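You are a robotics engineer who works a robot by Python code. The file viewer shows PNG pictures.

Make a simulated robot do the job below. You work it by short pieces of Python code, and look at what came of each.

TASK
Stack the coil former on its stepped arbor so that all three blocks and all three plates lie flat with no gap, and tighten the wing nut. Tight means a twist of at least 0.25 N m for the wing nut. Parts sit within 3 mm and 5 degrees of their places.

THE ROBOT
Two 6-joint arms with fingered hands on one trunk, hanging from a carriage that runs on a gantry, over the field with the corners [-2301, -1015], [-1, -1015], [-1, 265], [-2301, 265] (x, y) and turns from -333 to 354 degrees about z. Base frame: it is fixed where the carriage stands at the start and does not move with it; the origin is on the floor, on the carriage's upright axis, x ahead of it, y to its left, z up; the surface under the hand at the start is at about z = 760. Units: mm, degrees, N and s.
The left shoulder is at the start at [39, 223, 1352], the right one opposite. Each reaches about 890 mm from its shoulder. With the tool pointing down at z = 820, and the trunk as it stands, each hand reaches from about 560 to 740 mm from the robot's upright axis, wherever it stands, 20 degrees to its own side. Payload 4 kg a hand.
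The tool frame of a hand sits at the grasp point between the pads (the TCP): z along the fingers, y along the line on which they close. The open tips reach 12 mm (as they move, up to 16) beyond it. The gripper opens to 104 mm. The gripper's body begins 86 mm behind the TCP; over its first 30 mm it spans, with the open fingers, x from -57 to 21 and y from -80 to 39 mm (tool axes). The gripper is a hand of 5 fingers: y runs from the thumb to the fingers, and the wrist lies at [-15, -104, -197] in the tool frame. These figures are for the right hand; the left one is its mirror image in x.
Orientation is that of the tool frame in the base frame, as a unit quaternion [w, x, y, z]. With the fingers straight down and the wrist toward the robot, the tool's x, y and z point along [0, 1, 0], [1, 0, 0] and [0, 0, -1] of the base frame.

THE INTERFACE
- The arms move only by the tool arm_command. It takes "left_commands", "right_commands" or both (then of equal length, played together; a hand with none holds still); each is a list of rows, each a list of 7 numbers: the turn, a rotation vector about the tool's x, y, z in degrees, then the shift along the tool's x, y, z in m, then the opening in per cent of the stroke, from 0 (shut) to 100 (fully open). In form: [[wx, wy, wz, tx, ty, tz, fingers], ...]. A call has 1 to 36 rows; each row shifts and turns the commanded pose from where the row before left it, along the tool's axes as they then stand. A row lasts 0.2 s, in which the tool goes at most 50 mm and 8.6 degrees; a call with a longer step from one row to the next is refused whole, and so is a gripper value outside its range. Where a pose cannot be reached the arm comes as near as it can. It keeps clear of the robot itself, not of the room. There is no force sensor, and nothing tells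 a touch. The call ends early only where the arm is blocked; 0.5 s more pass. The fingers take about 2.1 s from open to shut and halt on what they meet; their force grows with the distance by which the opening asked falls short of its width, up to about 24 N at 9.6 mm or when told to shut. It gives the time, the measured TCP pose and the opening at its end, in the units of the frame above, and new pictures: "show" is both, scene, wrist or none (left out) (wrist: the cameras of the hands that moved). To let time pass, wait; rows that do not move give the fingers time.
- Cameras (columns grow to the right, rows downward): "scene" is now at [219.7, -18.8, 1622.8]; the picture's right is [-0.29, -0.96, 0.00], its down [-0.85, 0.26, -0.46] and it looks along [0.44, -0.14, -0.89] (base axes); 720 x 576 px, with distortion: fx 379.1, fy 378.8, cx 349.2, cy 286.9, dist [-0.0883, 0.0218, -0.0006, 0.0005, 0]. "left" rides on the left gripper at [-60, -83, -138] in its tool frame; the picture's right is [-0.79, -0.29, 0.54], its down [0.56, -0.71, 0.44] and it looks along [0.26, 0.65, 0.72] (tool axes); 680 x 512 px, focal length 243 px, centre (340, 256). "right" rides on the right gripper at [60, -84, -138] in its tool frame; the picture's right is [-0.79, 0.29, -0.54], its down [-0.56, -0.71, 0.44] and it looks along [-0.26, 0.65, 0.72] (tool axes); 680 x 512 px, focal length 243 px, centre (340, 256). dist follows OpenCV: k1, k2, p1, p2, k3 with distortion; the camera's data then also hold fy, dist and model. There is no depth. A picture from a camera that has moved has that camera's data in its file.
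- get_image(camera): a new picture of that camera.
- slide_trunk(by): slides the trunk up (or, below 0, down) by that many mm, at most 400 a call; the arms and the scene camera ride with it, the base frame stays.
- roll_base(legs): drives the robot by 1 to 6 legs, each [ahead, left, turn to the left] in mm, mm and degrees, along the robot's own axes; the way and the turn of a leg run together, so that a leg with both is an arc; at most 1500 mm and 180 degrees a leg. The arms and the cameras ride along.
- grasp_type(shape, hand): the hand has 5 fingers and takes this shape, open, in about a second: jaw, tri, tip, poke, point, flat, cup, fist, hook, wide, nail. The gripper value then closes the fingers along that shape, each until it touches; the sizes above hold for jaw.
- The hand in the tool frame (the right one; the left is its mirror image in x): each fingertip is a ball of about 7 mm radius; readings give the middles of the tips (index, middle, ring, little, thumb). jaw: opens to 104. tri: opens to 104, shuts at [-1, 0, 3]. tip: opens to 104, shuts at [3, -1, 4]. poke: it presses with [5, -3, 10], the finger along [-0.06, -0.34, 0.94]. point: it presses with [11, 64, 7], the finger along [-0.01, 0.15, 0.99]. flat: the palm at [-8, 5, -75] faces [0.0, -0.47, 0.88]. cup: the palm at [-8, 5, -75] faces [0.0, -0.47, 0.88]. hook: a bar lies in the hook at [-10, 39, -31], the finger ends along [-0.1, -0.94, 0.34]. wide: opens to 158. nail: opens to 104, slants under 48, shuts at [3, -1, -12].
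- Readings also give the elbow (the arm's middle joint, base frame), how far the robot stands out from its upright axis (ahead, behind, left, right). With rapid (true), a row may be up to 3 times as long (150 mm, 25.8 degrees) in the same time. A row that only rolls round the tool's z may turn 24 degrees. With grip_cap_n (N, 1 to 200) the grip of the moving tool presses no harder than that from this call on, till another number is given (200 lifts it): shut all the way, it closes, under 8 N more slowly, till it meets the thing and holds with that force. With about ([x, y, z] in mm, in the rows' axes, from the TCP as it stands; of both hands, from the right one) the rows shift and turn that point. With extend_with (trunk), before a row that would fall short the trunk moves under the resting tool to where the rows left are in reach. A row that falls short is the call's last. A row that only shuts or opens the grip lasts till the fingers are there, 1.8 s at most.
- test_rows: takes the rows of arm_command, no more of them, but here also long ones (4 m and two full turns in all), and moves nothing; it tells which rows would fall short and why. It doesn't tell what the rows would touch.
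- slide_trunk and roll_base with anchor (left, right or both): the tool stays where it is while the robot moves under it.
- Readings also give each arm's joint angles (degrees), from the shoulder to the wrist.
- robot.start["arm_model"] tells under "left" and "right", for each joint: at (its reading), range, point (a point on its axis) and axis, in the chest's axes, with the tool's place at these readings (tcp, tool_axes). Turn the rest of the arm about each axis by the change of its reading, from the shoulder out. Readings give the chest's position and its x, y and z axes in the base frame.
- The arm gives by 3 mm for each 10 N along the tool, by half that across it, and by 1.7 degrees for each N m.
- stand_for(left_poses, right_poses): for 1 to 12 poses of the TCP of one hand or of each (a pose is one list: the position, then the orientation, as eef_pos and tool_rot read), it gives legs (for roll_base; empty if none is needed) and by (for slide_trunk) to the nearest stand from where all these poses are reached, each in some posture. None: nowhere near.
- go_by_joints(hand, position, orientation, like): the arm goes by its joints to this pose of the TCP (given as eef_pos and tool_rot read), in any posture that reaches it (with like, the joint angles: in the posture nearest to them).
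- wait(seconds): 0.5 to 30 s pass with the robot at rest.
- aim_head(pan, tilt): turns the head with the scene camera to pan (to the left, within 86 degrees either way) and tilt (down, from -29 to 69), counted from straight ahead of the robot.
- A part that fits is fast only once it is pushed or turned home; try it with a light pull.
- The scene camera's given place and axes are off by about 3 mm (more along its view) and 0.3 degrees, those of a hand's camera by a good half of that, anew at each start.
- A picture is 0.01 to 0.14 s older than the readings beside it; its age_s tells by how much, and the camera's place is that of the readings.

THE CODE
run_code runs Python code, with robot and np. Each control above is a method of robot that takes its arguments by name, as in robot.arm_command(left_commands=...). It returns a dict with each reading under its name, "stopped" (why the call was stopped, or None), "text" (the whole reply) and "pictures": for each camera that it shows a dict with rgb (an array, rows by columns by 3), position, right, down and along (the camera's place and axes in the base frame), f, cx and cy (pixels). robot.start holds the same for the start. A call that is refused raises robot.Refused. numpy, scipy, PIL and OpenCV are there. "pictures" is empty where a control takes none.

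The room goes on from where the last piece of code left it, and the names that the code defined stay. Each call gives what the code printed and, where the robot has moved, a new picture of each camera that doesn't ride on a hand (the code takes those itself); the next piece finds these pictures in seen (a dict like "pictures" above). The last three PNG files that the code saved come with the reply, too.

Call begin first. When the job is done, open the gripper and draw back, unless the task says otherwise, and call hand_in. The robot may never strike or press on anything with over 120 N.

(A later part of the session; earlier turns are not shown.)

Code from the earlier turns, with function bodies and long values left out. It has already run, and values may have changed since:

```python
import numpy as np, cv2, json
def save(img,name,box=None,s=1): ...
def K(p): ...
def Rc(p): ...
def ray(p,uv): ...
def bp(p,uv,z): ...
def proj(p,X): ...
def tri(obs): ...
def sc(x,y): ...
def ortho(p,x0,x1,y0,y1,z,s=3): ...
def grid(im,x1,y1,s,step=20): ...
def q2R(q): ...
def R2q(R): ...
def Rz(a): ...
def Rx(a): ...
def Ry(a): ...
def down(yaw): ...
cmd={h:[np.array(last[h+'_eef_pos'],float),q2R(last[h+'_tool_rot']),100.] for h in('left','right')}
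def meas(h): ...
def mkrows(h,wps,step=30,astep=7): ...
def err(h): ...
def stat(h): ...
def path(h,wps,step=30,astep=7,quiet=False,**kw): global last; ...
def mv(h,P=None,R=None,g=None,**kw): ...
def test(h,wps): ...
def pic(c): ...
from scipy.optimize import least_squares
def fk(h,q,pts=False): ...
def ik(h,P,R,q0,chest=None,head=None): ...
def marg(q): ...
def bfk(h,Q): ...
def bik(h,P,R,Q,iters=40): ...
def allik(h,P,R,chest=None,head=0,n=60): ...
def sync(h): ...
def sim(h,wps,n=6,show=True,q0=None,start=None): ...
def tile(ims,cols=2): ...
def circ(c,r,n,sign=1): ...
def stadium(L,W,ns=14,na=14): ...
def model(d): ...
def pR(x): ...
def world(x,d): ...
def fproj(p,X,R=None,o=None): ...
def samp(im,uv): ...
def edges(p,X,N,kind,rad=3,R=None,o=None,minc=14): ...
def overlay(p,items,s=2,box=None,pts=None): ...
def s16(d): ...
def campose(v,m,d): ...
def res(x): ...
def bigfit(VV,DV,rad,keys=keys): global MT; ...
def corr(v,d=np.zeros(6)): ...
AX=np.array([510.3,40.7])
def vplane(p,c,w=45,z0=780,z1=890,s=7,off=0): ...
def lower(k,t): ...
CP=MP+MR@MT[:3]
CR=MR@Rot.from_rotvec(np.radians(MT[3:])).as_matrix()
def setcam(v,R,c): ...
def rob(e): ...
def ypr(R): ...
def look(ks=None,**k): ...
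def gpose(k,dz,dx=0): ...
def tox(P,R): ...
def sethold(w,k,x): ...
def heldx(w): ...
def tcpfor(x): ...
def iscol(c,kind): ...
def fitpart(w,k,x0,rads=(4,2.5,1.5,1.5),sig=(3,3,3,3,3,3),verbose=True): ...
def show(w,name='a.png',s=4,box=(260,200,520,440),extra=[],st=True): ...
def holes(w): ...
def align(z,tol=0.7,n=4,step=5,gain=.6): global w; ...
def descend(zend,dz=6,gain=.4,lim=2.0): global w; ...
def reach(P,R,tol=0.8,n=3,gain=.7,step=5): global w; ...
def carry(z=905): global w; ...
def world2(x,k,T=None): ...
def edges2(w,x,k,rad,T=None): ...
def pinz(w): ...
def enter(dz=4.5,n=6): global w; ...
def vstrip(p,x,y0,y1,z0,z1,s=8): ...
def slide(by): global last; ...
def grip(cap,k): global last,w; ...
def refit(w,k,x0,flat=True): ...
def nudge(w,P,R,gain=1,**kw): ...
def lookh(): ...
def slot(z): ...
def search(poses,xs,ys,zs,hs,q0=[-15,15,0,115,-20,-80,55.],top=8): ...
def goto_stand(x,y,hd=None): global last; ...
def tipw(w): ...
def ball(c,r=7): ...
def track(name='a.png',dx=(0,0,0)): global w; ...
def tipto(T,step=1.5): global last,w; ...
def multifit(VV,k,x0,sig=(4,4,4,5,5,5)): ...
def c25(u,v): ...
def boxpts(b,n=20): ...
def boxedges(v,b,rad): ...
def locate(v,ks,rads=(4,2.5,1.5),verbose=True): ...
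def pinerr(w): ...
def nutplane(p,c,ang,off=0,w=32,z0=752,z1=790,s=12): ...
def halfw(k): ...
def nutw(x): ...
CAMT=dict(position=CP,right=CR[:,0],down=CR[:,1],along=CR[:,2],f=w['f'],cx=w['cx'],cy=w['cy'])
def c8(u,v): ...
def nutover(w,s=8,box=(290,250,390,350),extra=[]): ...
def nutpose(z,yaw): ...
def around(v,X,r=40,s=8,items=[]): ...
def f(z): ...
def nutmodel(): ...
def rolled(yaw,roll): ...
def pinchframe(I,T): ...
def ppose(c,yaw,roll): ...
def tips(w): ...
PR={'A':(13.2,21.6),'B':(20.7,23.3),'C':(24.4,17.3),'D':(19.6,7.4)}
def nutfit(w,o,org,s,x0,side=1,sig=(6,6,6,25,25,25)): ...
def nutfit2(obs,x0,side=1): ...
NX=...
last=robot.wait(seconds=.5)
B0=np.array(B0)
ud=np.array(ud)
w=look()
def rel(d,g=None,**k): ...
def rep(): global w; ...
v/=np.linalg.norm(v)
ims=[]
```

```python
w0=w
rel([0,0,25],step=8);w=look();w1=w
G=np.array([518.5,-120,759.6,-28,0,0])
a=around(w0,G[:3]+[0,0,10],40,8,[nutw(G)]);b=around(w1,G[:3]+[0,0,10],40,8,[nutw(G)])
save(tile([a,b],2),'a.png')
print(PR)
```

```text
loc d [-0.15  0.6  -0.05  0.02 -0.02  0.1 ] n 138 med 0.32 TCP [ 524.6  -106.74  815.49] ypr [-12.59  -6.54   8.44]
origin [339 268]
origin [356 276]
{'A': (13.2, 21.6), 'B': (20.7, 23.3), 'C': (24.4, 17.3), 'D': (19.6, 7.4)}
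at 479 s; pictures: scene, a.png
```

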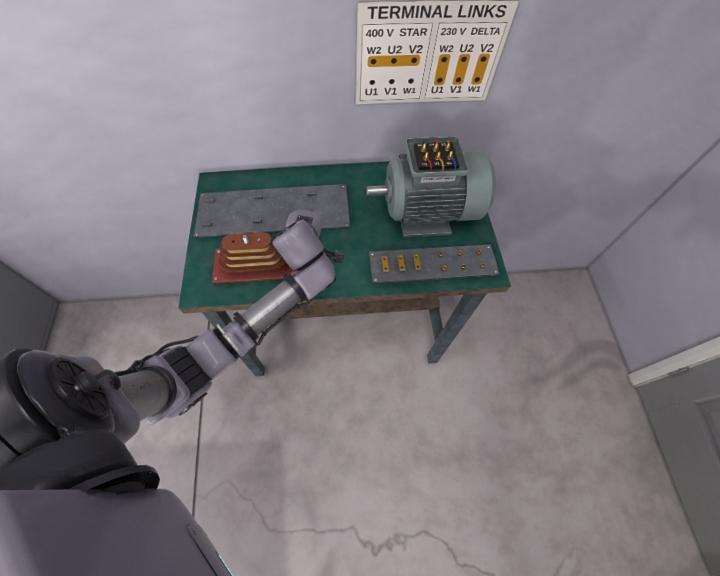

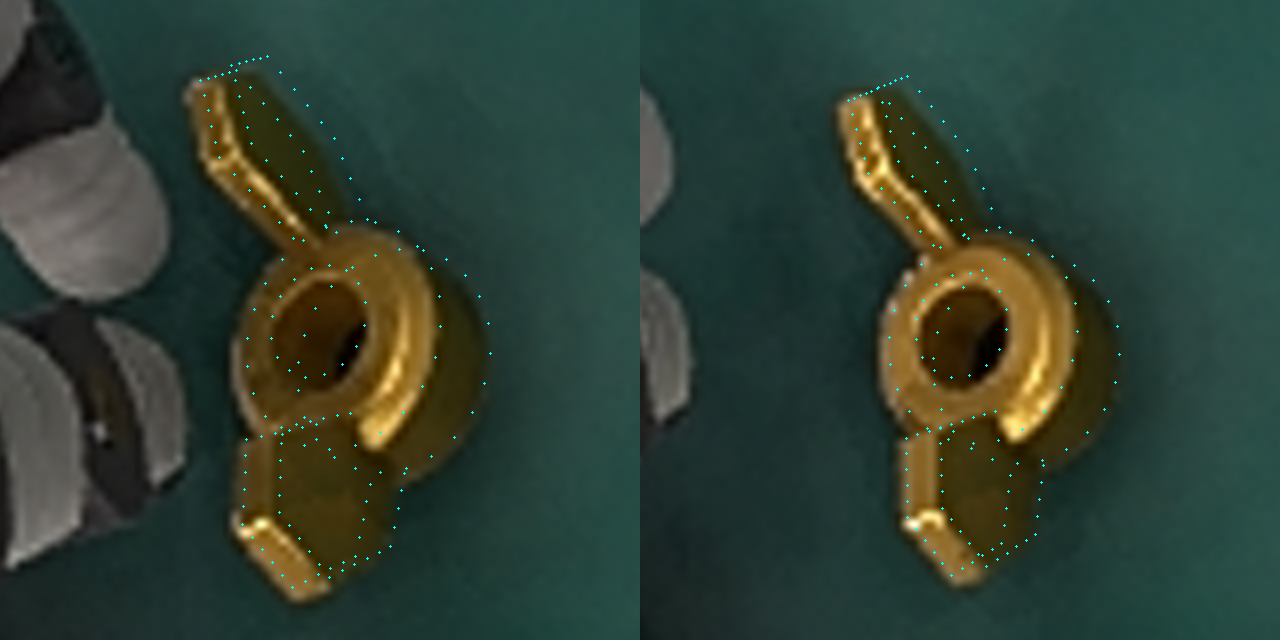

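```python
import time
def flatfit(obs,x0,z=759.6):
    def f(p):
        x=np.array([p[0],p[1],z,p[2],0,0]);R=pR(x);r=[]
        for (w,o,org,s) in obs:
            for k,u in o.items():
                L=np.array([0,0,11.5]) if k=='T' else np.array([(1 if k[0]=='+' else -1)*PR[k[1]][0],0,PR[k[1]][1]])
                r.append(fproj(w,(R@L+x[:3])[None])[0]-(np.array(org)+(np.array(u)+.5)/s-.5))
        return np.concatenate(r)
    r=least_squares(f,[x0[0],x0[1],x0[3]]);print(r.x,np.round(r.fun,1));return np.array([r.x[0],r.x[1],z,r.x[2],0,0])
G=flatfit([(w0,{'T':(319,335),'+A':(220,160),'+B':(202,86),'-A':(252,524),'-B':(303,592)},(339,268),8),(w1,{'T':(323,336),'+A':(232,172),'+B':(212,103),'-A':(280,521),'-B':(323,580)},(356,276),8)],G)
```

```text
[ 515.11 -118.09  -26.28] [ 0.3  3.3  1.8  3.8  1.4  3.2  2.4 -5.7 -4.1 -3.3  0.4  3.4  1.5  4.1  1.3  3.5  1.5 -5.8 -3.3 -2.9]
at 479 s; pictures: none, as the robot has not moved
```

```python
G=flatfit([(w0,{'T':(319,335),'+A':(220,160),'+B':(202,86),'-B':(252,524),'-C':(305,592)},(339,268),8),(w1,{'T':(323,336),'+A':(232,172),'+B':(212,103),'-B':(280,521),'-C':(323,580)},(356,276),8)],G)
A3=np.array([AX[0],AX[1],885.])
t0=time.time()
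for ys in [range(10,-111,-20),range(50,-71,-20),range(-10,-151,-20)]:
    print(list(ys))
    search([(A3,down(y)) for y in ys],range(-240,-5,40),range(-160,261,60),[1280,1340,1400,1460],range(-90,31,15),top=4)
print(time.time()-t0)
```

```text
[ 518.36 -118.89  -26.96] [-1.2 -0.6  0.6  0.2  0.4 -0.3  0.4  0.5  0.1 -0.  -1.2 -0.4  0.2  0.6  0.1  0.1  0.   0.1  0.3 -0.1]
[10, -10, -30, -50, -70, -90, -110]
[-160.  200. 1400.  -60.] [40. 46. 47. 41. 41. 49. 42.]
[ -80.   20. 1400.  -45.] [38. 39. 37. 38. 39. 47. 41.]
[-120.  200. 1400.  -60.] [37. 42. 48. 43. 41. 47. 45.]
[-120.   20. 1400.  -45.] [41. 45. 43. 39. 42. 52. 36.]
[[  8.  18.   0.  80. -17. -75.  72.]
 [  3.  23.   0.  86.  -7. -66.  55.]
 [ -1.  28.   0.  89.   7. -57.  36.]
 [ -2.  34.   0.  89.  27. -51.  12.]
 [ -0.  39.   0.  86.  49. -51. -16.]
 [  6.  41.   0.  79.  66. -59. -45.]
 [ 15.  40.   0.  67.  73. -73. -71.]]
[50, 30, 10, -10, -30, -50, -70]
[-160. -160. 1400.  -30.] [36. 44. 49. 43. 40. 45. 45.]
[-240.  -40. 1400.  -45.] [34. 44. 49. 41. 36. 38. 34.]
[-160.   20. 1460.  -45.] [35. 37. 41. 39. 34. 34. 42.]
[-160. -100. 1400.  -30.] [33. 36. 40. 46. 45. 48. 47.]
[[ 13.  17.   0.  74. -20. -79.  80.]
 [  7.  21.   0.  81. -12. -70.  63.]
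 [  3.  26.   0.  85.   0. -60.  45.]
 [  0.  31.   0.  87.  18. -53.  23.]
 [  1.  37.   0.  86.  39. -50.  -3.]
 [  5.  40.   0.  80.  60. -55. -33.]
 [ 13.  41.   0.  70.  71. -67. -61.]]
[-10, -30, -50, -70, -90, -110, -130, -150]
[ -40.  140. 1460.  -60.] [37. 39. 32. 30. 35. 47. 42. 26.]
[ -40.  260. 1460.  -75.] [41. 44. 33. 26. 26. 35. 51. 37.]
[ -40.  140. 1400.  -60.] [35. 33. 32. 32. 33. 41. 44. 25.]
[ -80.  140. 1460.  -60.] [42. 38. 31. 29. 36. 50. 38. 24.]
[[ -16.   14.    0.   96.  -20.  -60.   63.]
 [ -20.   20.    0.   99.   -7.  -49.   45.]
 [ -22.   26.    0.  100.   12.  -42.   22.]
 [ -22.   33.    0.  100.   35.  -40.   -6.]
 [ -19.   39.    0.   97.   59.  -45.  -36.]
 [ -13.   41.    0.   91.   74.  -57.  -62.]
 [  -4.   39.    0.   84.   77.  -73.  -83.]
 [   4.   35.    0.   76.   72.  -89. -101.]]
13.26816439628601
at 479 s; pictures: none, as the robot has not moved
```

```python
N3=np.array([G[0],G[1],762.])
poses=[(N3,down(y)) for y in [0,-35,-70,-105]]+[(A3,down(y)) for y in range(-130,41,28)]
search(poses,range(-200,-5,30),range(-140,201,40),[1320,1360,1400,1440],range(-75,-14,10),top=8)
poses=[(A3,down(y)) for y in range(50,-151,-25)]
search(poses,range(-200,-5,30),range(-140,261,40),[1360,1400,1440,1480],range(-85,-14,10),top=8)
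print(last['robot x, y, heading'],last['chest position'],last['right_eef_pos'],last.get('text'))
```

```text
[ -80.  -20. 1400.  -45.] [25. 28. 38. 23. 27. 51. 32. 32. 37. 40. 27.]
[ -20. -140. 1440.  -35.] [23. 23. 38. 28. 25. 49. 32. 23. 32. 40. 38.]
[ -50.  -20. 1400.  -45.] [22. 28. 37. 35. 31. 45. 29. 31. 33. 36. 26.]
[ -80.  -60. 1400.  -45.] [28. 28. 37. 28. 30. 47. 22. 22. 36. 38. 28.]
[-110.  -20. 1360.  -45.] [27. 34. 42. 26. 23. 50. 32. 32. 34. 37. 22.]
[ -20. -140. 1400.  -35.] [23. 30. 40. 42. 25. 47. 26. 21. 32. 32. 33.]
[ -80.   60. 1400.  -55.] [27. 28. 33. 25. 39. 39. 23. 31. 36. 38. 21.]
[ -20.  -60. 1440.  -45.] [24. 21. 32. 34. 38. 41. 21. 22. 33. 38. 33.]
[[  8.   2.   0.  61. -33. -46.  64.]
 [  5.   8.   0.  69.   1. -38.  11.]
 [  9.  16.   0.  68.  41. -48. -43.]
 [ 23.  19.   0.  48.  57. -67. -87.]
 [  3.  44.   0.  82.  82. -88. -92.]
 [-10.  51.   0.  93.  85. -62. -66.]
 [-22.  52.   0. 103.  66. -42. -28.]
 [-25.  43.   0. 107.  30. -42.  16.]
 [-22.  32.   0. 107.   4. -55.  46.]
 [-15.  21.   0. 104. -13. -72.  66.]
 [ -6.  15.   0.  98. -22. -88.  85.]]
[ -20.   60. 1480.  -55.] [26. 31. 35. 34. 25. 26. 38. 47. 27.]
[ -50.   60. 1480.  -55.] [27. 34. 39. 33. 25. 26. 40. 44. 25.]
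[ -50.  260. 1480.  -65.] [24. 27. 30. 34. 35. 35. 45. 44. 28.]
[ -80.  220. 1480.  -65.] [25. 33. 36. 40. 31. 31. 43. 41. 24.]
[ -20.  100. 1480.  -55.] [25. 27. 31. 37. 30. 32. 43. 43. 24.]
[ -80.  180. 1480.  -65.] [24. 36. 40. 38. 28. 27. 39. 46. 28.]
[ -50.  100. 1480.  -55.] [26. 30. 34. 36. 30. 32. 45. 41. 23.]
[ -50.  220. 1480.  -65.] [23. 30. 33. 38. 32. 32. 42. 46. 28.]
[[  -7.    6.    0.   86.  -29.  -89.  108.]
 [ -15.    8.    0.   92.  -30.  -74.   90.]
 [ -21.   12.    0.   96.  -24.  -58.   71.]
 [ -26.   19.    0.   99.  -10.  -44.   49.]
 [ -28.   27.    0.  101.   15.  -35.   17.]
 [ -27.   36.    0.  100.   48.  -36.  -22.]
 [ -21.   42.    0.   95.   73.  -48.  -59.]
 [ -12.   40.    0.   87.   79.  -68.  -85.]
 [  -2.   36.    0.   79.   73.  -88. -106.]]
[-162.0, -22.7, -52.3] [-165.7, -22.2, 1301.6] [-103.7, -623.9, 1101.3] time: 479.0
left_eef_pos: [524.2, -107.1, 815.3]
left_tool_rot: [-0.001, 0.775, 0.625, 0.094]
left_opening: 3.1
left_shape: tip
left_fingertips: [[-6.5, 8.6, 4.2], [10.3, -3.7, -47.6], [25.5, -6.8, -54.9], [42.8, -9.4, -62.0], [0.1, -9.3, 1.7]]
left_joint angles: [3.7, 19.5, 0.0, 88.3, -16.1, -64.2, 44.4]
left_elbow: [158.3, 110.9, 980.7]
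right_eef_pos: [-103.7, -623.9, 1101.3]
right_tool_rot: [0.0, 0.946, 0.323, 0.0]
right_opening: 103.7
right_shape: jaw
right_fingertips: [[11.0, 57.5, 3.2], [-10.7, 59.4, 3.9], [-31.3, 58.7, -0.5], [-54.4, 55.4, -17.4], [0.1, -59.2, 1.7]]
right_joint angles: [-30.8, 135.7, 0.0, 127.2, 37.4, -25.7, 103.4]
right_elbow: [-412.2, -458.5, 1497.1]
left joints allow a turn about the tool's z of: [160.0, -130.0]
trunk travel left (down, up): [-473.0, 327.0]
robot x, y, heading: [-162.0, -22.7, -52.3]
stands out: [589.0, 94.0, 542.0, 543.0]
chest position: [-165.7, -22.2, 1301.6]
chest axes: [[0.6112, -0.7915, 0.0], [0.7915, 0.6112, 0.0001], [-0.0001, -0.0001, 1.0]]
head pan, tilt: [48.0, 62.0]
at 479 s; pictures: none, as the robot has not moved
```

```python
mv('left',[480,-170,870],down(-20),3,step=20)
slide(98)
goto_stand(-80,-20,-45)
last=robot.grasp_type(shape='nail',hand='left');cmd['left'][2]=100
sim('left',[([518,-119,900],down(-60),0),([518,-119,820],down(-105),0),([518,-119,762],down(-105),0)])
mv('left',[518,-119,900],down(-60),31,step=25)
last=robot.wait(seconds=1)
print(last['left_fingertips'],last['left_opening'])
w=look()
save(w['rgb'],'a.png',(240,200,440,360),5)
```

```text
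left t 480.5 pos [ 479.1 -171.8  870.7] err [-0.9 -1.8  0.7] rot [ 0.29 -0.22  0.05] open 3.1 J [8.1, 16.7, 0.0, 100.1, -3.8, -77.2, 34.4]
None [-165.3, -22.4, 1397.0] [478.2, -171.5, 967.0] [ 480. -170.  968.]
None [-83.6, -22.2, -44.7] [-84.9, -20.4, 1397.2]
[ 518. -119.  900.] [  3.  20.   0.  98.  28. -65. -14.] ok True marg 40 elbow [ 216.  159. 1075.]
[ 518. -119.  820.] [ 18.  21.   0.  67.  56. -74. -75.] ok True marg 41 elbow [ 279.  110. 1101.]
[ 518. -119.  762.] [ 25.  19.   0.  47.  57. -67. -87.] ok True marg 42 elbow [ 294.   73. 1113.]
left t 487.4 pos [ 517.3 -117.4  897.8] err [-0.7  1.6 -2.2] rot [ 0.08  0.14 -0.2 ] open 33.9 J [2.7, 19.9, 0.0, 98.5, 28.3, -64.7, -13.4]
[[-8.4, 21.7, -12.1], [9.8, -4.5, -47.4], [26.4, -6.2, -56.0], [42.8, -9.4, -62.0], [-0.8, -24.5, -13.5]] 31.6
loc d [ 0.68  0.73  0.07  0.14 -0.13  0.05] n 40 med 0.18 TCP [ 518.27 -117.17  898.73] ypr [-59.88   0.3    0.1 ]
at 488 s; pictures: scene, a.png
```

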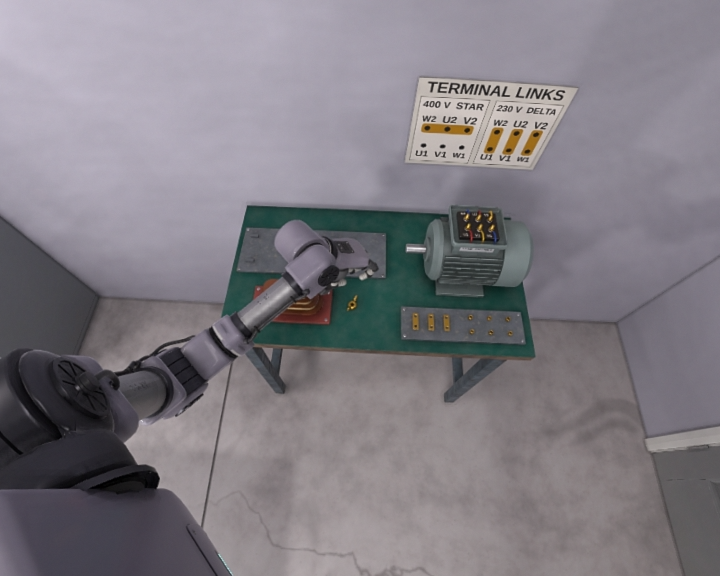

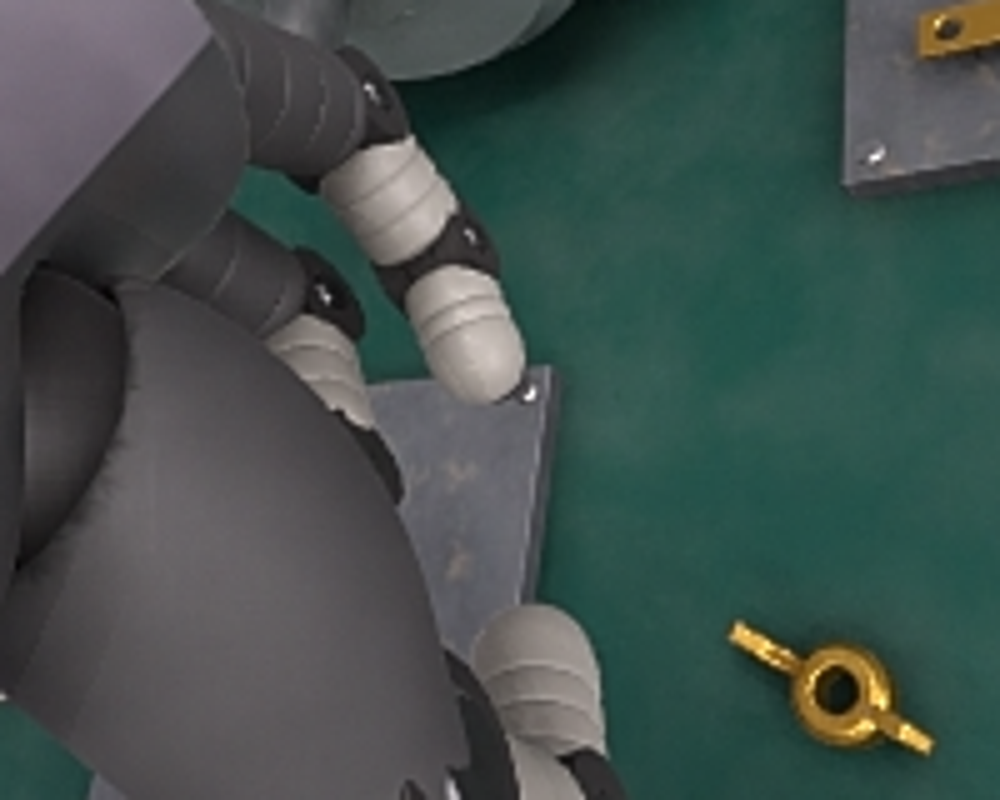

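```python
sim('left',[([518,-125,880],down(0),0),([518,-119,830],down(35),0),([518,-119,755],down(35),0),([518,-119,900],down(35),0),([510,40,900],down(35),0),([510,40,872],down(35),0),([510,40,872],down(-45),0),([510,40,872],down(-130),0)])
print([(j['range']) for j in robot.start['arm_model']['left']['joints']] if 'joints' in robot.start['arm_model']['left'] else robot.start['arm_model']['left'])
```

```text
[ 518. -125.  880.] [  7.   1.   0.  87. -26. -68.  49.] ok True marg 24 elbow [ 155.   67. 1059.]
[ 518. -119.  830.] [ 15.  -2.   0.  65. -40. -76.  89.] ok True marg 21 elbow [ 175.   18. 1073.]
[ 518. -119.  755.] [ 20.  -1.   0.  43. -43. -63. 100.] ok True marg 21 elbow [ 196.    3. 1083.]
[ 518. -119.  900.] [ 15.  -3.   0.  79. -39. -87.  80.] ok True marg 20 elbow [ 172.   17. 1072.]
[510.  40. 900.] [ -6.  16.   0. 101. -21. -89.  81.] ok True marg 23 elbow [ 165.  180. 1065.]
[510.  40. 872.] [ -6.  15.   0.  96. -22. -84.  83.] ok True marg 27 elbow [ 160.  175. 1063.]
[510.  40. 872.] [-23.  41.   0. 105.  30. -42.  14.] ok True marg 38 elbow [ 207.  321. 1145.]
[510.  40. 872.] [  5.  42.   0.  78.  79. -89. -95.] ok True marg 26 elbow [ 302.  236. 1147.]
{'at': [41.87, -17.49, 0.0, 99.85, -17.99, -104.25, -3.03], 'range': [[-66.0, 170.0], [-23.0, 147.0], [0.0, 0.0], [2.0, 144.0], [-164.0, 164.0], [-115.0, 115.0], [-172.0, 172.0]], 'point': [[40.0, 152.4, 0.0], [40.0, 223.0, 0.0], [105.7, 192.0, -73.3], [281.6, 119.6, -224.2], [366.2, 115.7, -164.9], [494.8, 189.0, -3.3], [527.9, 189.0, -47.2]], 'axis': [[0.0, -1.0, 0.0], [0.7446, 0.0, 0.6675], [0.0, 0.0, 0.0], [-0.2006, -0.9538, 0.2238], [-0.6247, -0.0514, -0.7791], [0.0423, -0.9986, 0.032], [-0.6019, 0.0, 0.7986]], 'slides': [False, False, False, False, False, False, False], 'tcp': [599.2, 174.0, -200.5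], 'tool_axes': [[-0.0001, 1.0, -0.0001], [1.0, 0.0001, 0.0001], [0.0001, -0.0001, -1.0]]}
at 488 s; pictures: none, as the robot has not moved
```

```python
path('left',[([518,-125,880],down(0),20),([518,-119,820],down(35),20)],step=25)
for g in (20,15,30):
    mv('left',g=g,quiet=True);last=robot.wait(seconds=1)
    print(g,last['left_opening'],last['left_fingertips'][0],last['left_fingertips'][4])
    if g==20: F20=np.array(last['left_fingertips'])
PC,PF=pinchframe(F20[0],F20[4]);print(PC,PF)
w=look()
save(overlay(w,[nutw(G),tips(w)],2),'a.png')
```

```text
left t 491.6 pos [ 517.3 -119.6  821.3] err [-0.7 -0.6  1.3] rot [-0.1   0.05  0.23] open 21.9 J [15.1, -2.0, 0.0, 63.0, -39.9, -75.2, 90.1]
20 21.9 [-6.9, 17.1, -11.8] [-0.5, -19.1, -12.2]
15 15.4 [-7.3, 13.0, -12.2] [-0.9, -15.7, -13.3]
30 31.1 [-8.3, 22.3, -12.6] [-1.1, -23.0, -12.6]
[ -3.7  -1.  -12. ] [[ 0.98 -0.17  0.  ]
 [ 0.17  0.98 -0.01]
 [ 0.    0.01  1.  ]]
loc d [ 0.66 -0.    0.03  0.   -0.09 -0.09] n 12 med 0.26 TCP [ 519.43 -119.11  820.84] ypr [35.02  0.02  0.05]
at 497 s; pictures: scene, a.png
```

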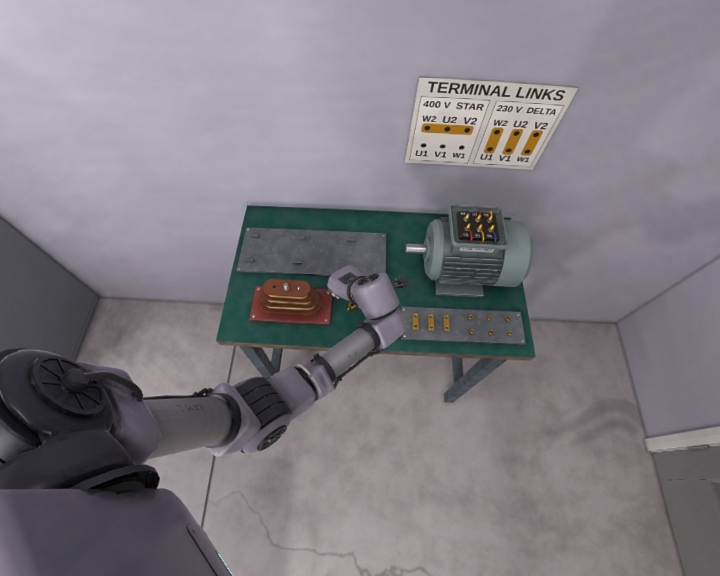

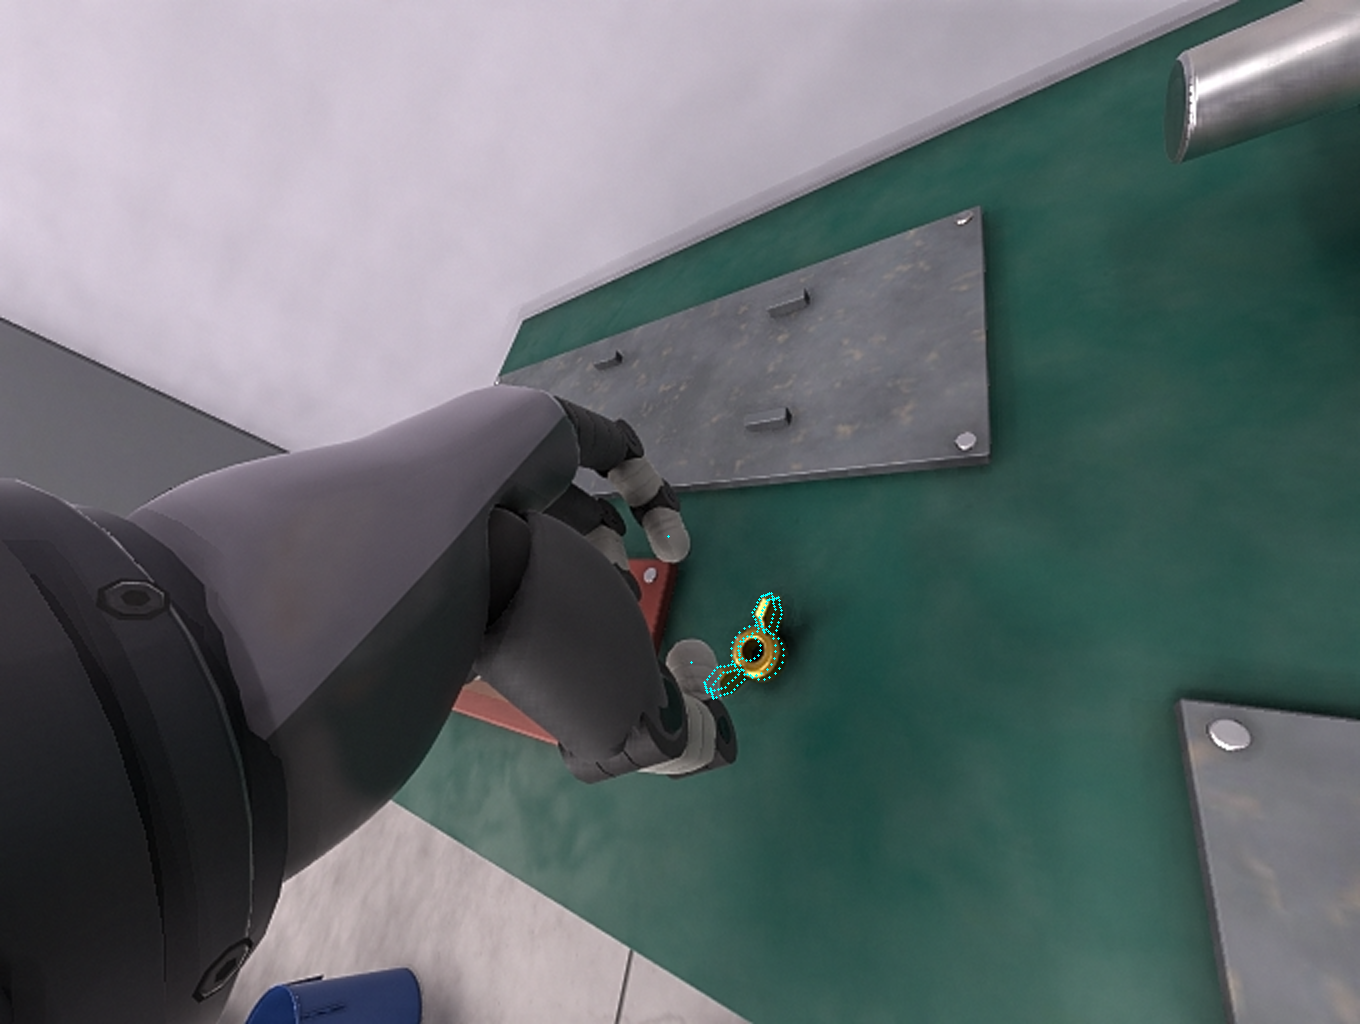

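```python
PY=25.
P,R=ppose([G[0],G[1],759.6+7.5+25],PY,0);print(P,ypr(R))
nudge(w,P,R,step=10,quiet=True);w=look()
P,R=ppose([G[0],G[1],759.6+7.5+10],PY,0)
nudge(w,P,R,step=6,gain=1,quiet=True);w=look()
print(tips(w),tips(w).mean(0)-G[:3],cmd['left'][0]-w['P'])
save(around(w,G[:3]+[0,0,10],50,9,[nutw(G),tips(w)]),'a.png')
s=pic('scene');u=fproj(s,G[None,:3])[0].astype(int);save(s['rgb'],'b.png',(u[0]-110,u[1]-80,u[0]+90,u[1]+60),5)
```

```text
[ 517.17 -115.23  780.1 ] [35.03 -0.61 -0.11]
no edges
no edges
[[ 538.99 -109.09  778.79]
 [ 497.79 -129.24  778.17]] [ 0.04 -0.28 18.88] [-1.2   0.37 -1.2 ]
origin [295 250]
at 499 s; pictures: scene, a.png, b.png
```

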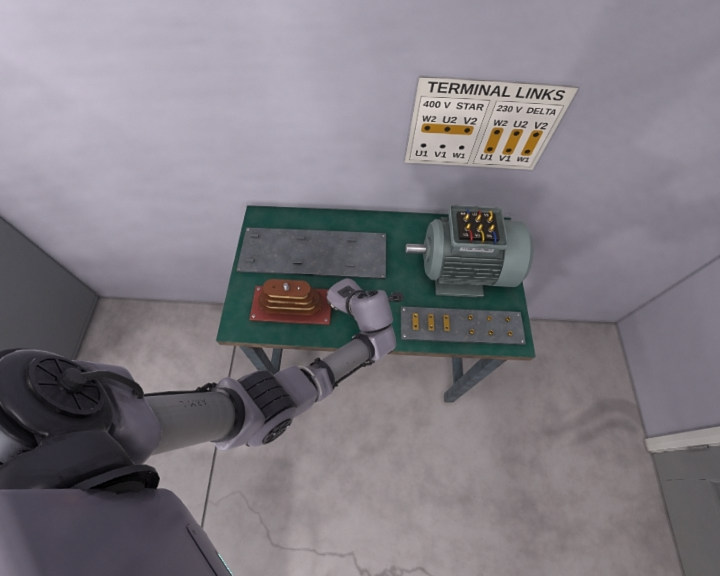

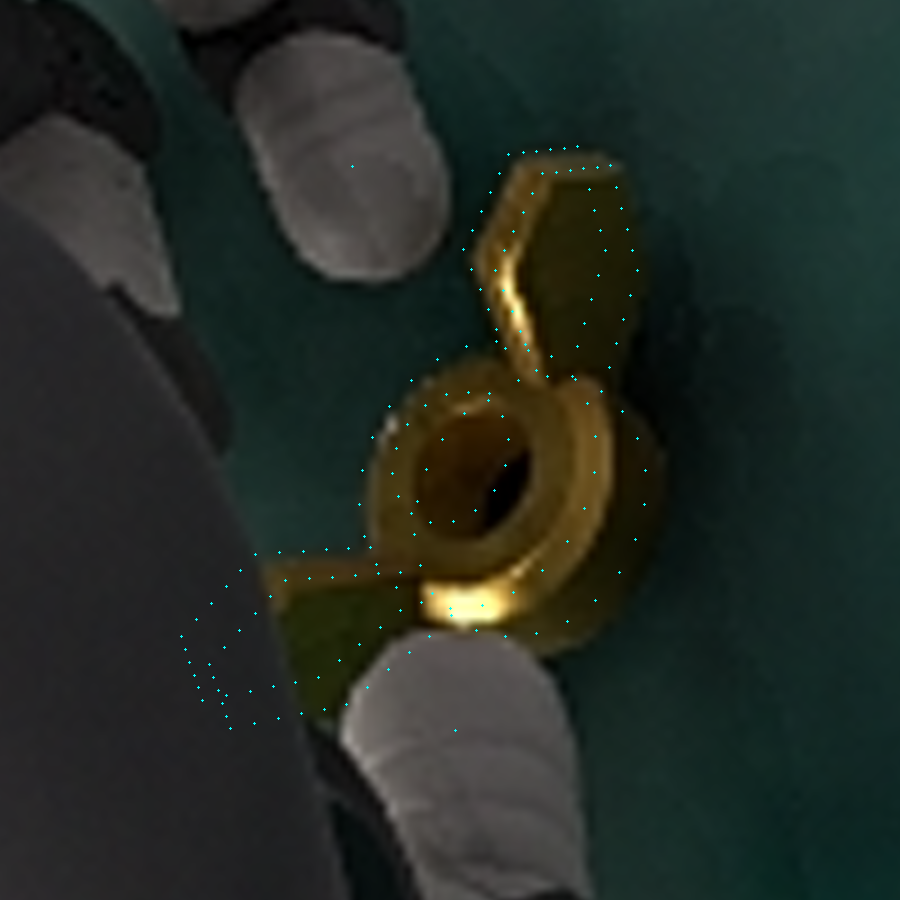

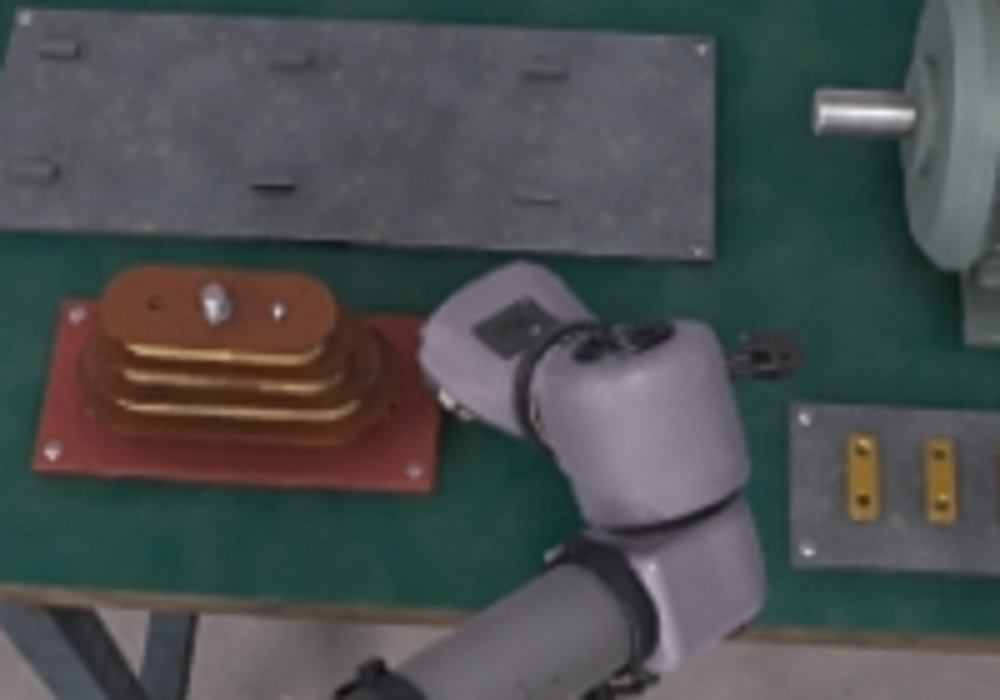

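```python
ims=[]
def rep():
    global w
    w=look(verbose=False);print('c',tips(w).mean(0)-G[:3],'lag',cmd['left'][0]-w['P'],last['left_fingertips'][0],last['left_fingertips'][4],last['left_eef_pos'])
    ims.append(around(w,G[:3]+[0,0,10],45,5,[nutw(G),tips(w)]))
rel([0,0,-7],step=4);rep()
rel([0,0,-3],step=2);rep()
rel([0,0,-1.5],step=1);rep()
rel([0,0,-1.5],step=1);rep()
save(tile(ims,2),'a.png')
```

```text
no edges
c [-0.71  1.58 11.41] lag [-0.45 -1.49 -0.72] [-8.3, 22.3, -12.6] [-1.1, -23.0, -12.6] [514.8, -114.4, 756.4]
origin [297 251]
no edges
c [ 0.06 -0.09  7.94] lag [-1.24  0.19 -0.25] [-8.3, 22.3, -12.6] [-1.1, -23.0, -12.6] [515.1, -114.3, 755.0]
origin [291 250]
no edges
c [0.16 0.07 8.1 ] lag [-1.61  0.4  -1.16] [-8.3, 22.3, -12.6] [-0.2, -23.0, -14.1] [515.4, -114.6, 754.5]
origin [291 250]
no edges
c [0.65 0.01 8.19] lag [-2.51  0.11 -3.8 ] [-8.8, 21.5, -11.6] [0.2, -23.3, -13.0] [517.7, -113.2, 753.9]
origin [292 252]
at 502 s; pictures: scene, a.png
```

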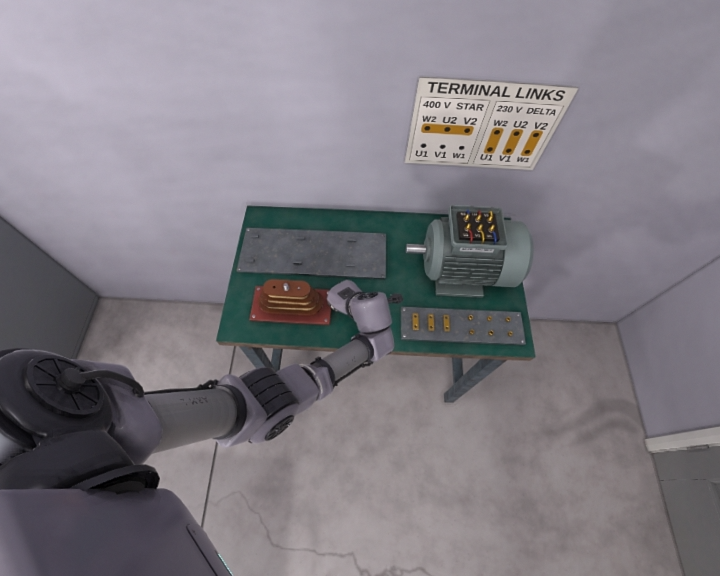

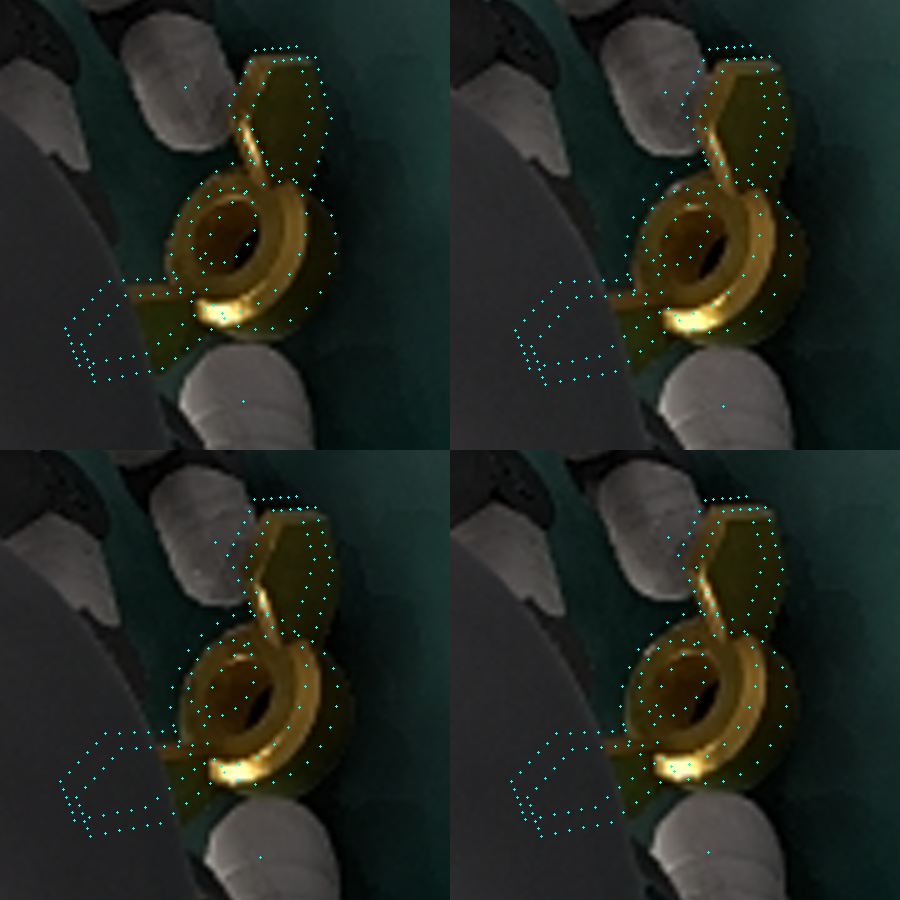

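```python
def toolview(w):
    v=dict(w);v=setcam(v,CR,CP);v['P']=np.zeros(3);v['R']=np.eye(3);return v
tv=toolview(w)
print(fproj(tv,np.array([[-8.8,21.5,-11.6]])),fproj(w,tips(w)[:1]))
save(overlay(w,[],12,(300,255,375,335)),'a.png')
```

```text
[[335.26 269.01]] [[335.26 269.01]]
at 502 s; pictures: a.png
```

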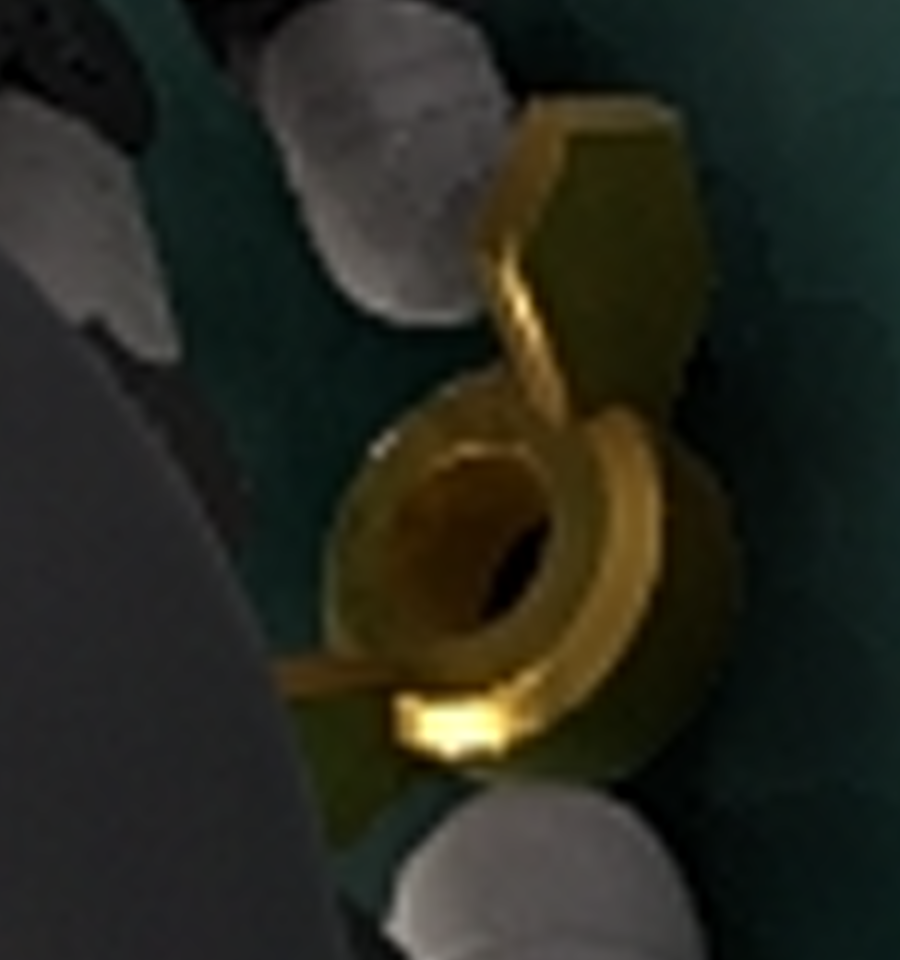

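```python
def bpt(u,z):
    r=least_squares(lambda p:fproj(tv,np.array([[p[0],p[1],z]]))[0]-np.array(u),[0,0]);return np.r_[r.x,z]
for z in (-17.3,-16.3,-15.3): print(bpt((338.5,299.5),z))
print('PC',PC,'idx',bpt((334.1,272.9),-11.6),'thumb',bpt((345.2,333.1),-13))
print(CAMT if 'CAMT' in globals() and not isinstance(CAMT,dict) else '',CP)
```

```text
[ -5.9   -5.11 -17.3 ]
[ -5.45  -4.46 -16.3 ]
[ -5.   -3.8 -15.3]
PC [ -3.7  -1.  -12. ] idx [ -6.93  19.18 -11.6 ] thumb [ -0.85 -24.52 -13.  ]
 [ -60.32  -84.12 -138.03]
at 502 s; pictures: none, as the robot has not moved
```

```python
ims=[]
rel([0,0,4],step=2)
d=cmd['left'][1]@np.array([-1.7,-2.2,0]);d[2]=0
rel(d,step=1.5)
rel([0,0,-2.5],step=1);rep()
def hole(w,guess,s=12,r=35):
    box=(int(guess[0])-r,int(guess[1])-r-5,int(guess[0])+r,int(guess[1])+r+5);print('box',box);return overlay(w,[],s,box)
save(overlay(w,[],12,(300,255,375,335)),'a.png')
print(fproj(tv,np.array([[-3.8,-2,-16.3]])))
```

```text
no edges
c [-1.22 -2.09  8.05] lag [-1.6  -0.49 -2.12] [-8.2, 20.9, -11.7] [-0.3, -23.0, -13.0] [516.3, -117.6, 755.4]
origin [290 250]
[[335.35 297.66]]
at 505 s; pictures: scene, a.png
```

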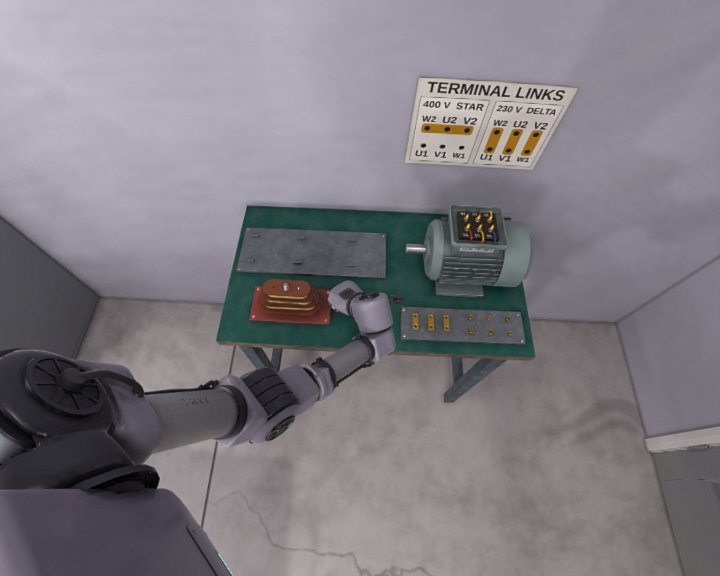

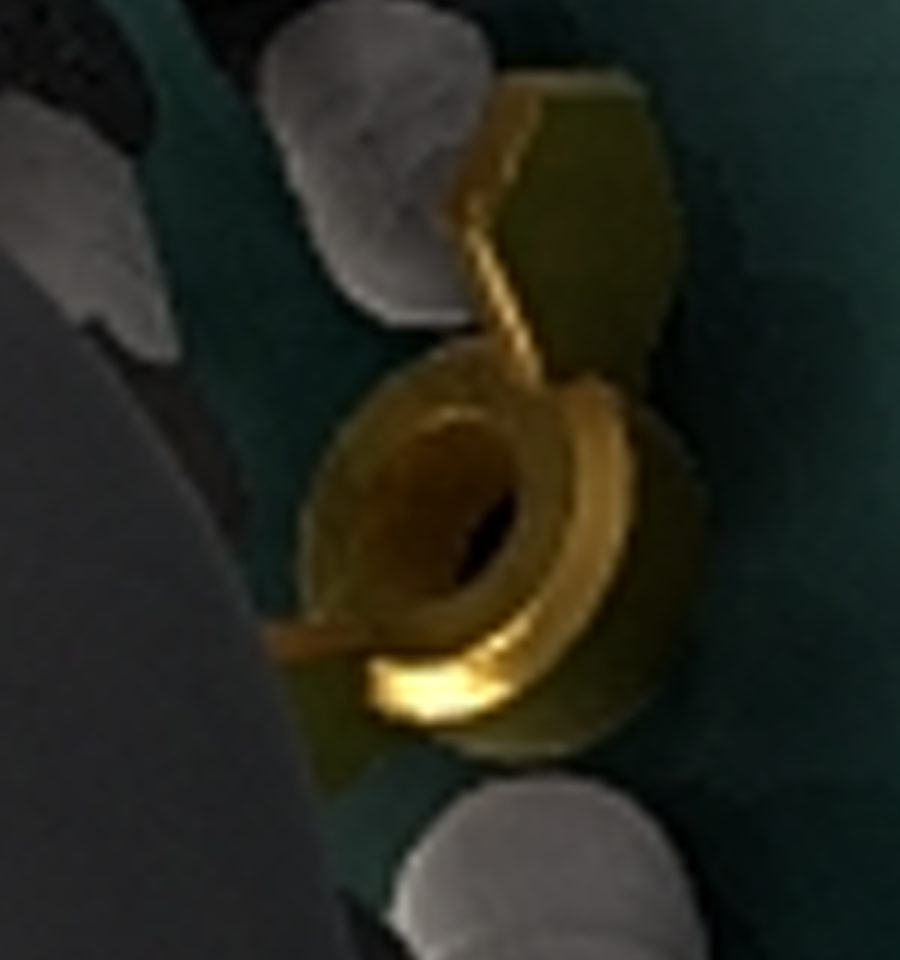

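```python
ims=[]
def snap(s=6):
    global w
    w=look(verbose=False);print('t',last['time'],'open',last['left_opening'],last['left_fingertips'][0],last['left_fingertips'][4],last['left_eef_pos'])
    ims.append(overlay(w,[],s,(295,255,380,340)))
mv('left',g=0,grip_cap_n=5);last=robot.wait(seconds=1.5);snap()
rel([0,0,8],step=4);snap()
last=robot.wait(seconds=4);snap()
save(tile(ims,2),'a.png')
```

```text
left t 505.5 pos [ 516.  -117.4  755.1] err [ 1.89 -0.06  1.92] rot [-0.12  0.07  0.09] open 21.3 J [18.4, -1.8, 0.0, 44.5, -44.4, -63.7, 101.2]
no edges
t 507.0 open 16.7 [-7.0, 13.4, -12.2] [-0.7, -17.4, -13.3] [513.7, -117.4, 754.6]
no edges
t 507.9 open 16.3 [-7.0, 13.4, -12.2] [-0.2, -19.1, -12.8] [514.1, -117.1, 761.4]
no edges
t 511.9 open 15.3 [-7.5, 13.2, -11.7] [-1.5, -17.6, -13.1] [514.3, -117.4, 761.5]
at 512 s; pictures: scene, a.png
```

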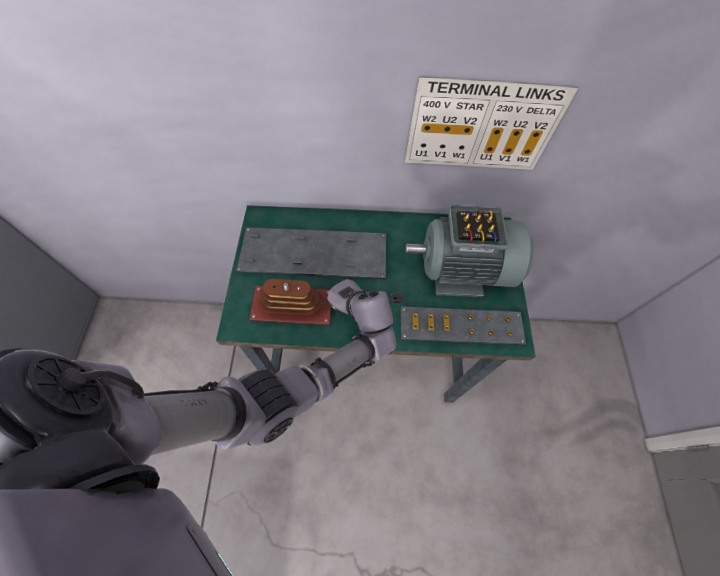

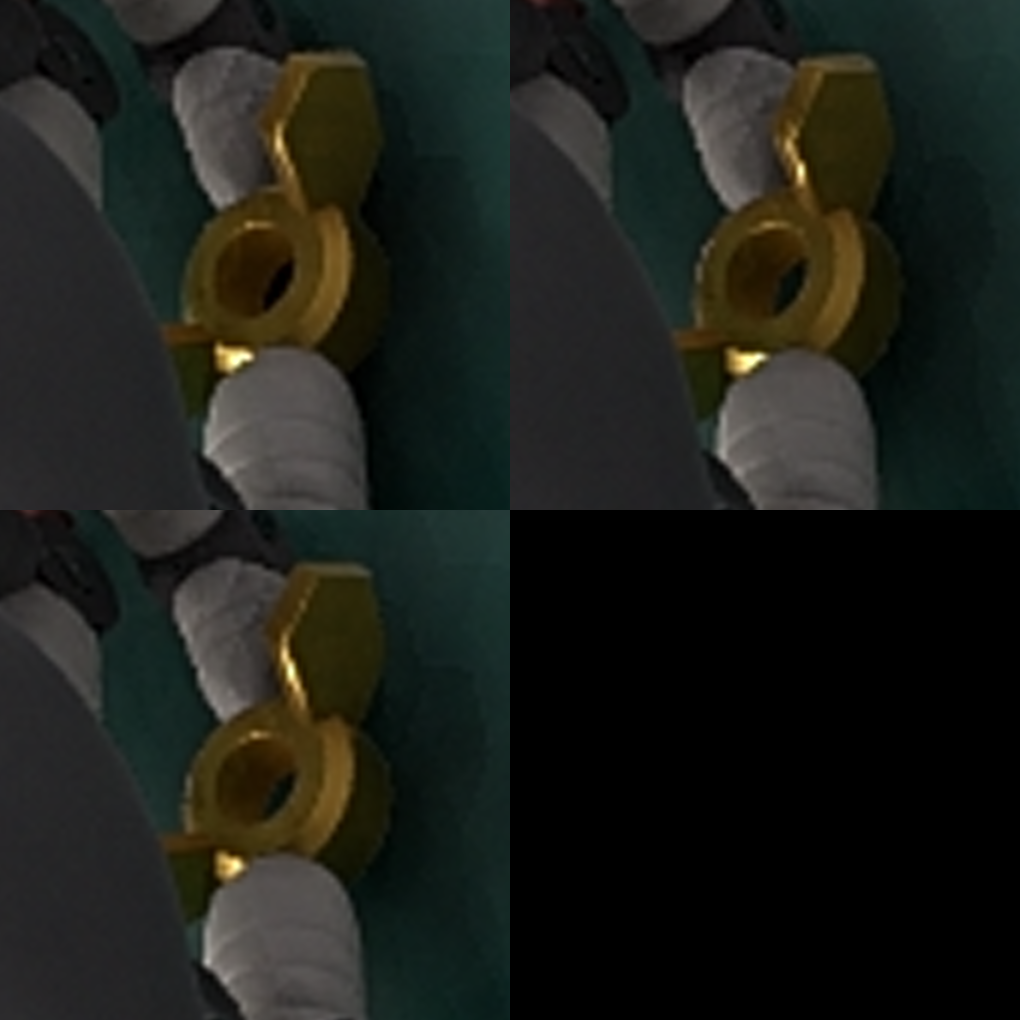

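```python
ims=[];imA=w['rgb'].copy()
snap()
rel([-25,-10,0],step=10);rel([25,10,0],step=10);rel([0,0,10],step=10);rel([0,0,-10],step=10);snap()
last=robot.wait(seconds=15);snap()
ims.append(cv2.resize(np.clip(np.abs(w['rgb'].astype(int)-imA)[255:340,295:380]*4,0,255).astype(np.uint8),None,fx=6,fy=6))
save(tile(ims,2),'a.png')
```

```text
no edges
t 511.9 open 15.3 [-7.5, 13.2, -11.7] [-1.5, -17.6, -13.1] [514.3, -117.4, 761.5]
no edges
t 515.6 open 15.8 [-6.7, 12.0, -11.7] [-0.1, -19.0, -13.5] [513.7, -115.7, 761.8]
no edges
t 530.6 open 15.7 [-6.7, 12.0, -11.7] [-0.1, -19.0, -13.5] [513.5, -115.7, 761.8]
at 531 s; pictures: scene, a.png
```

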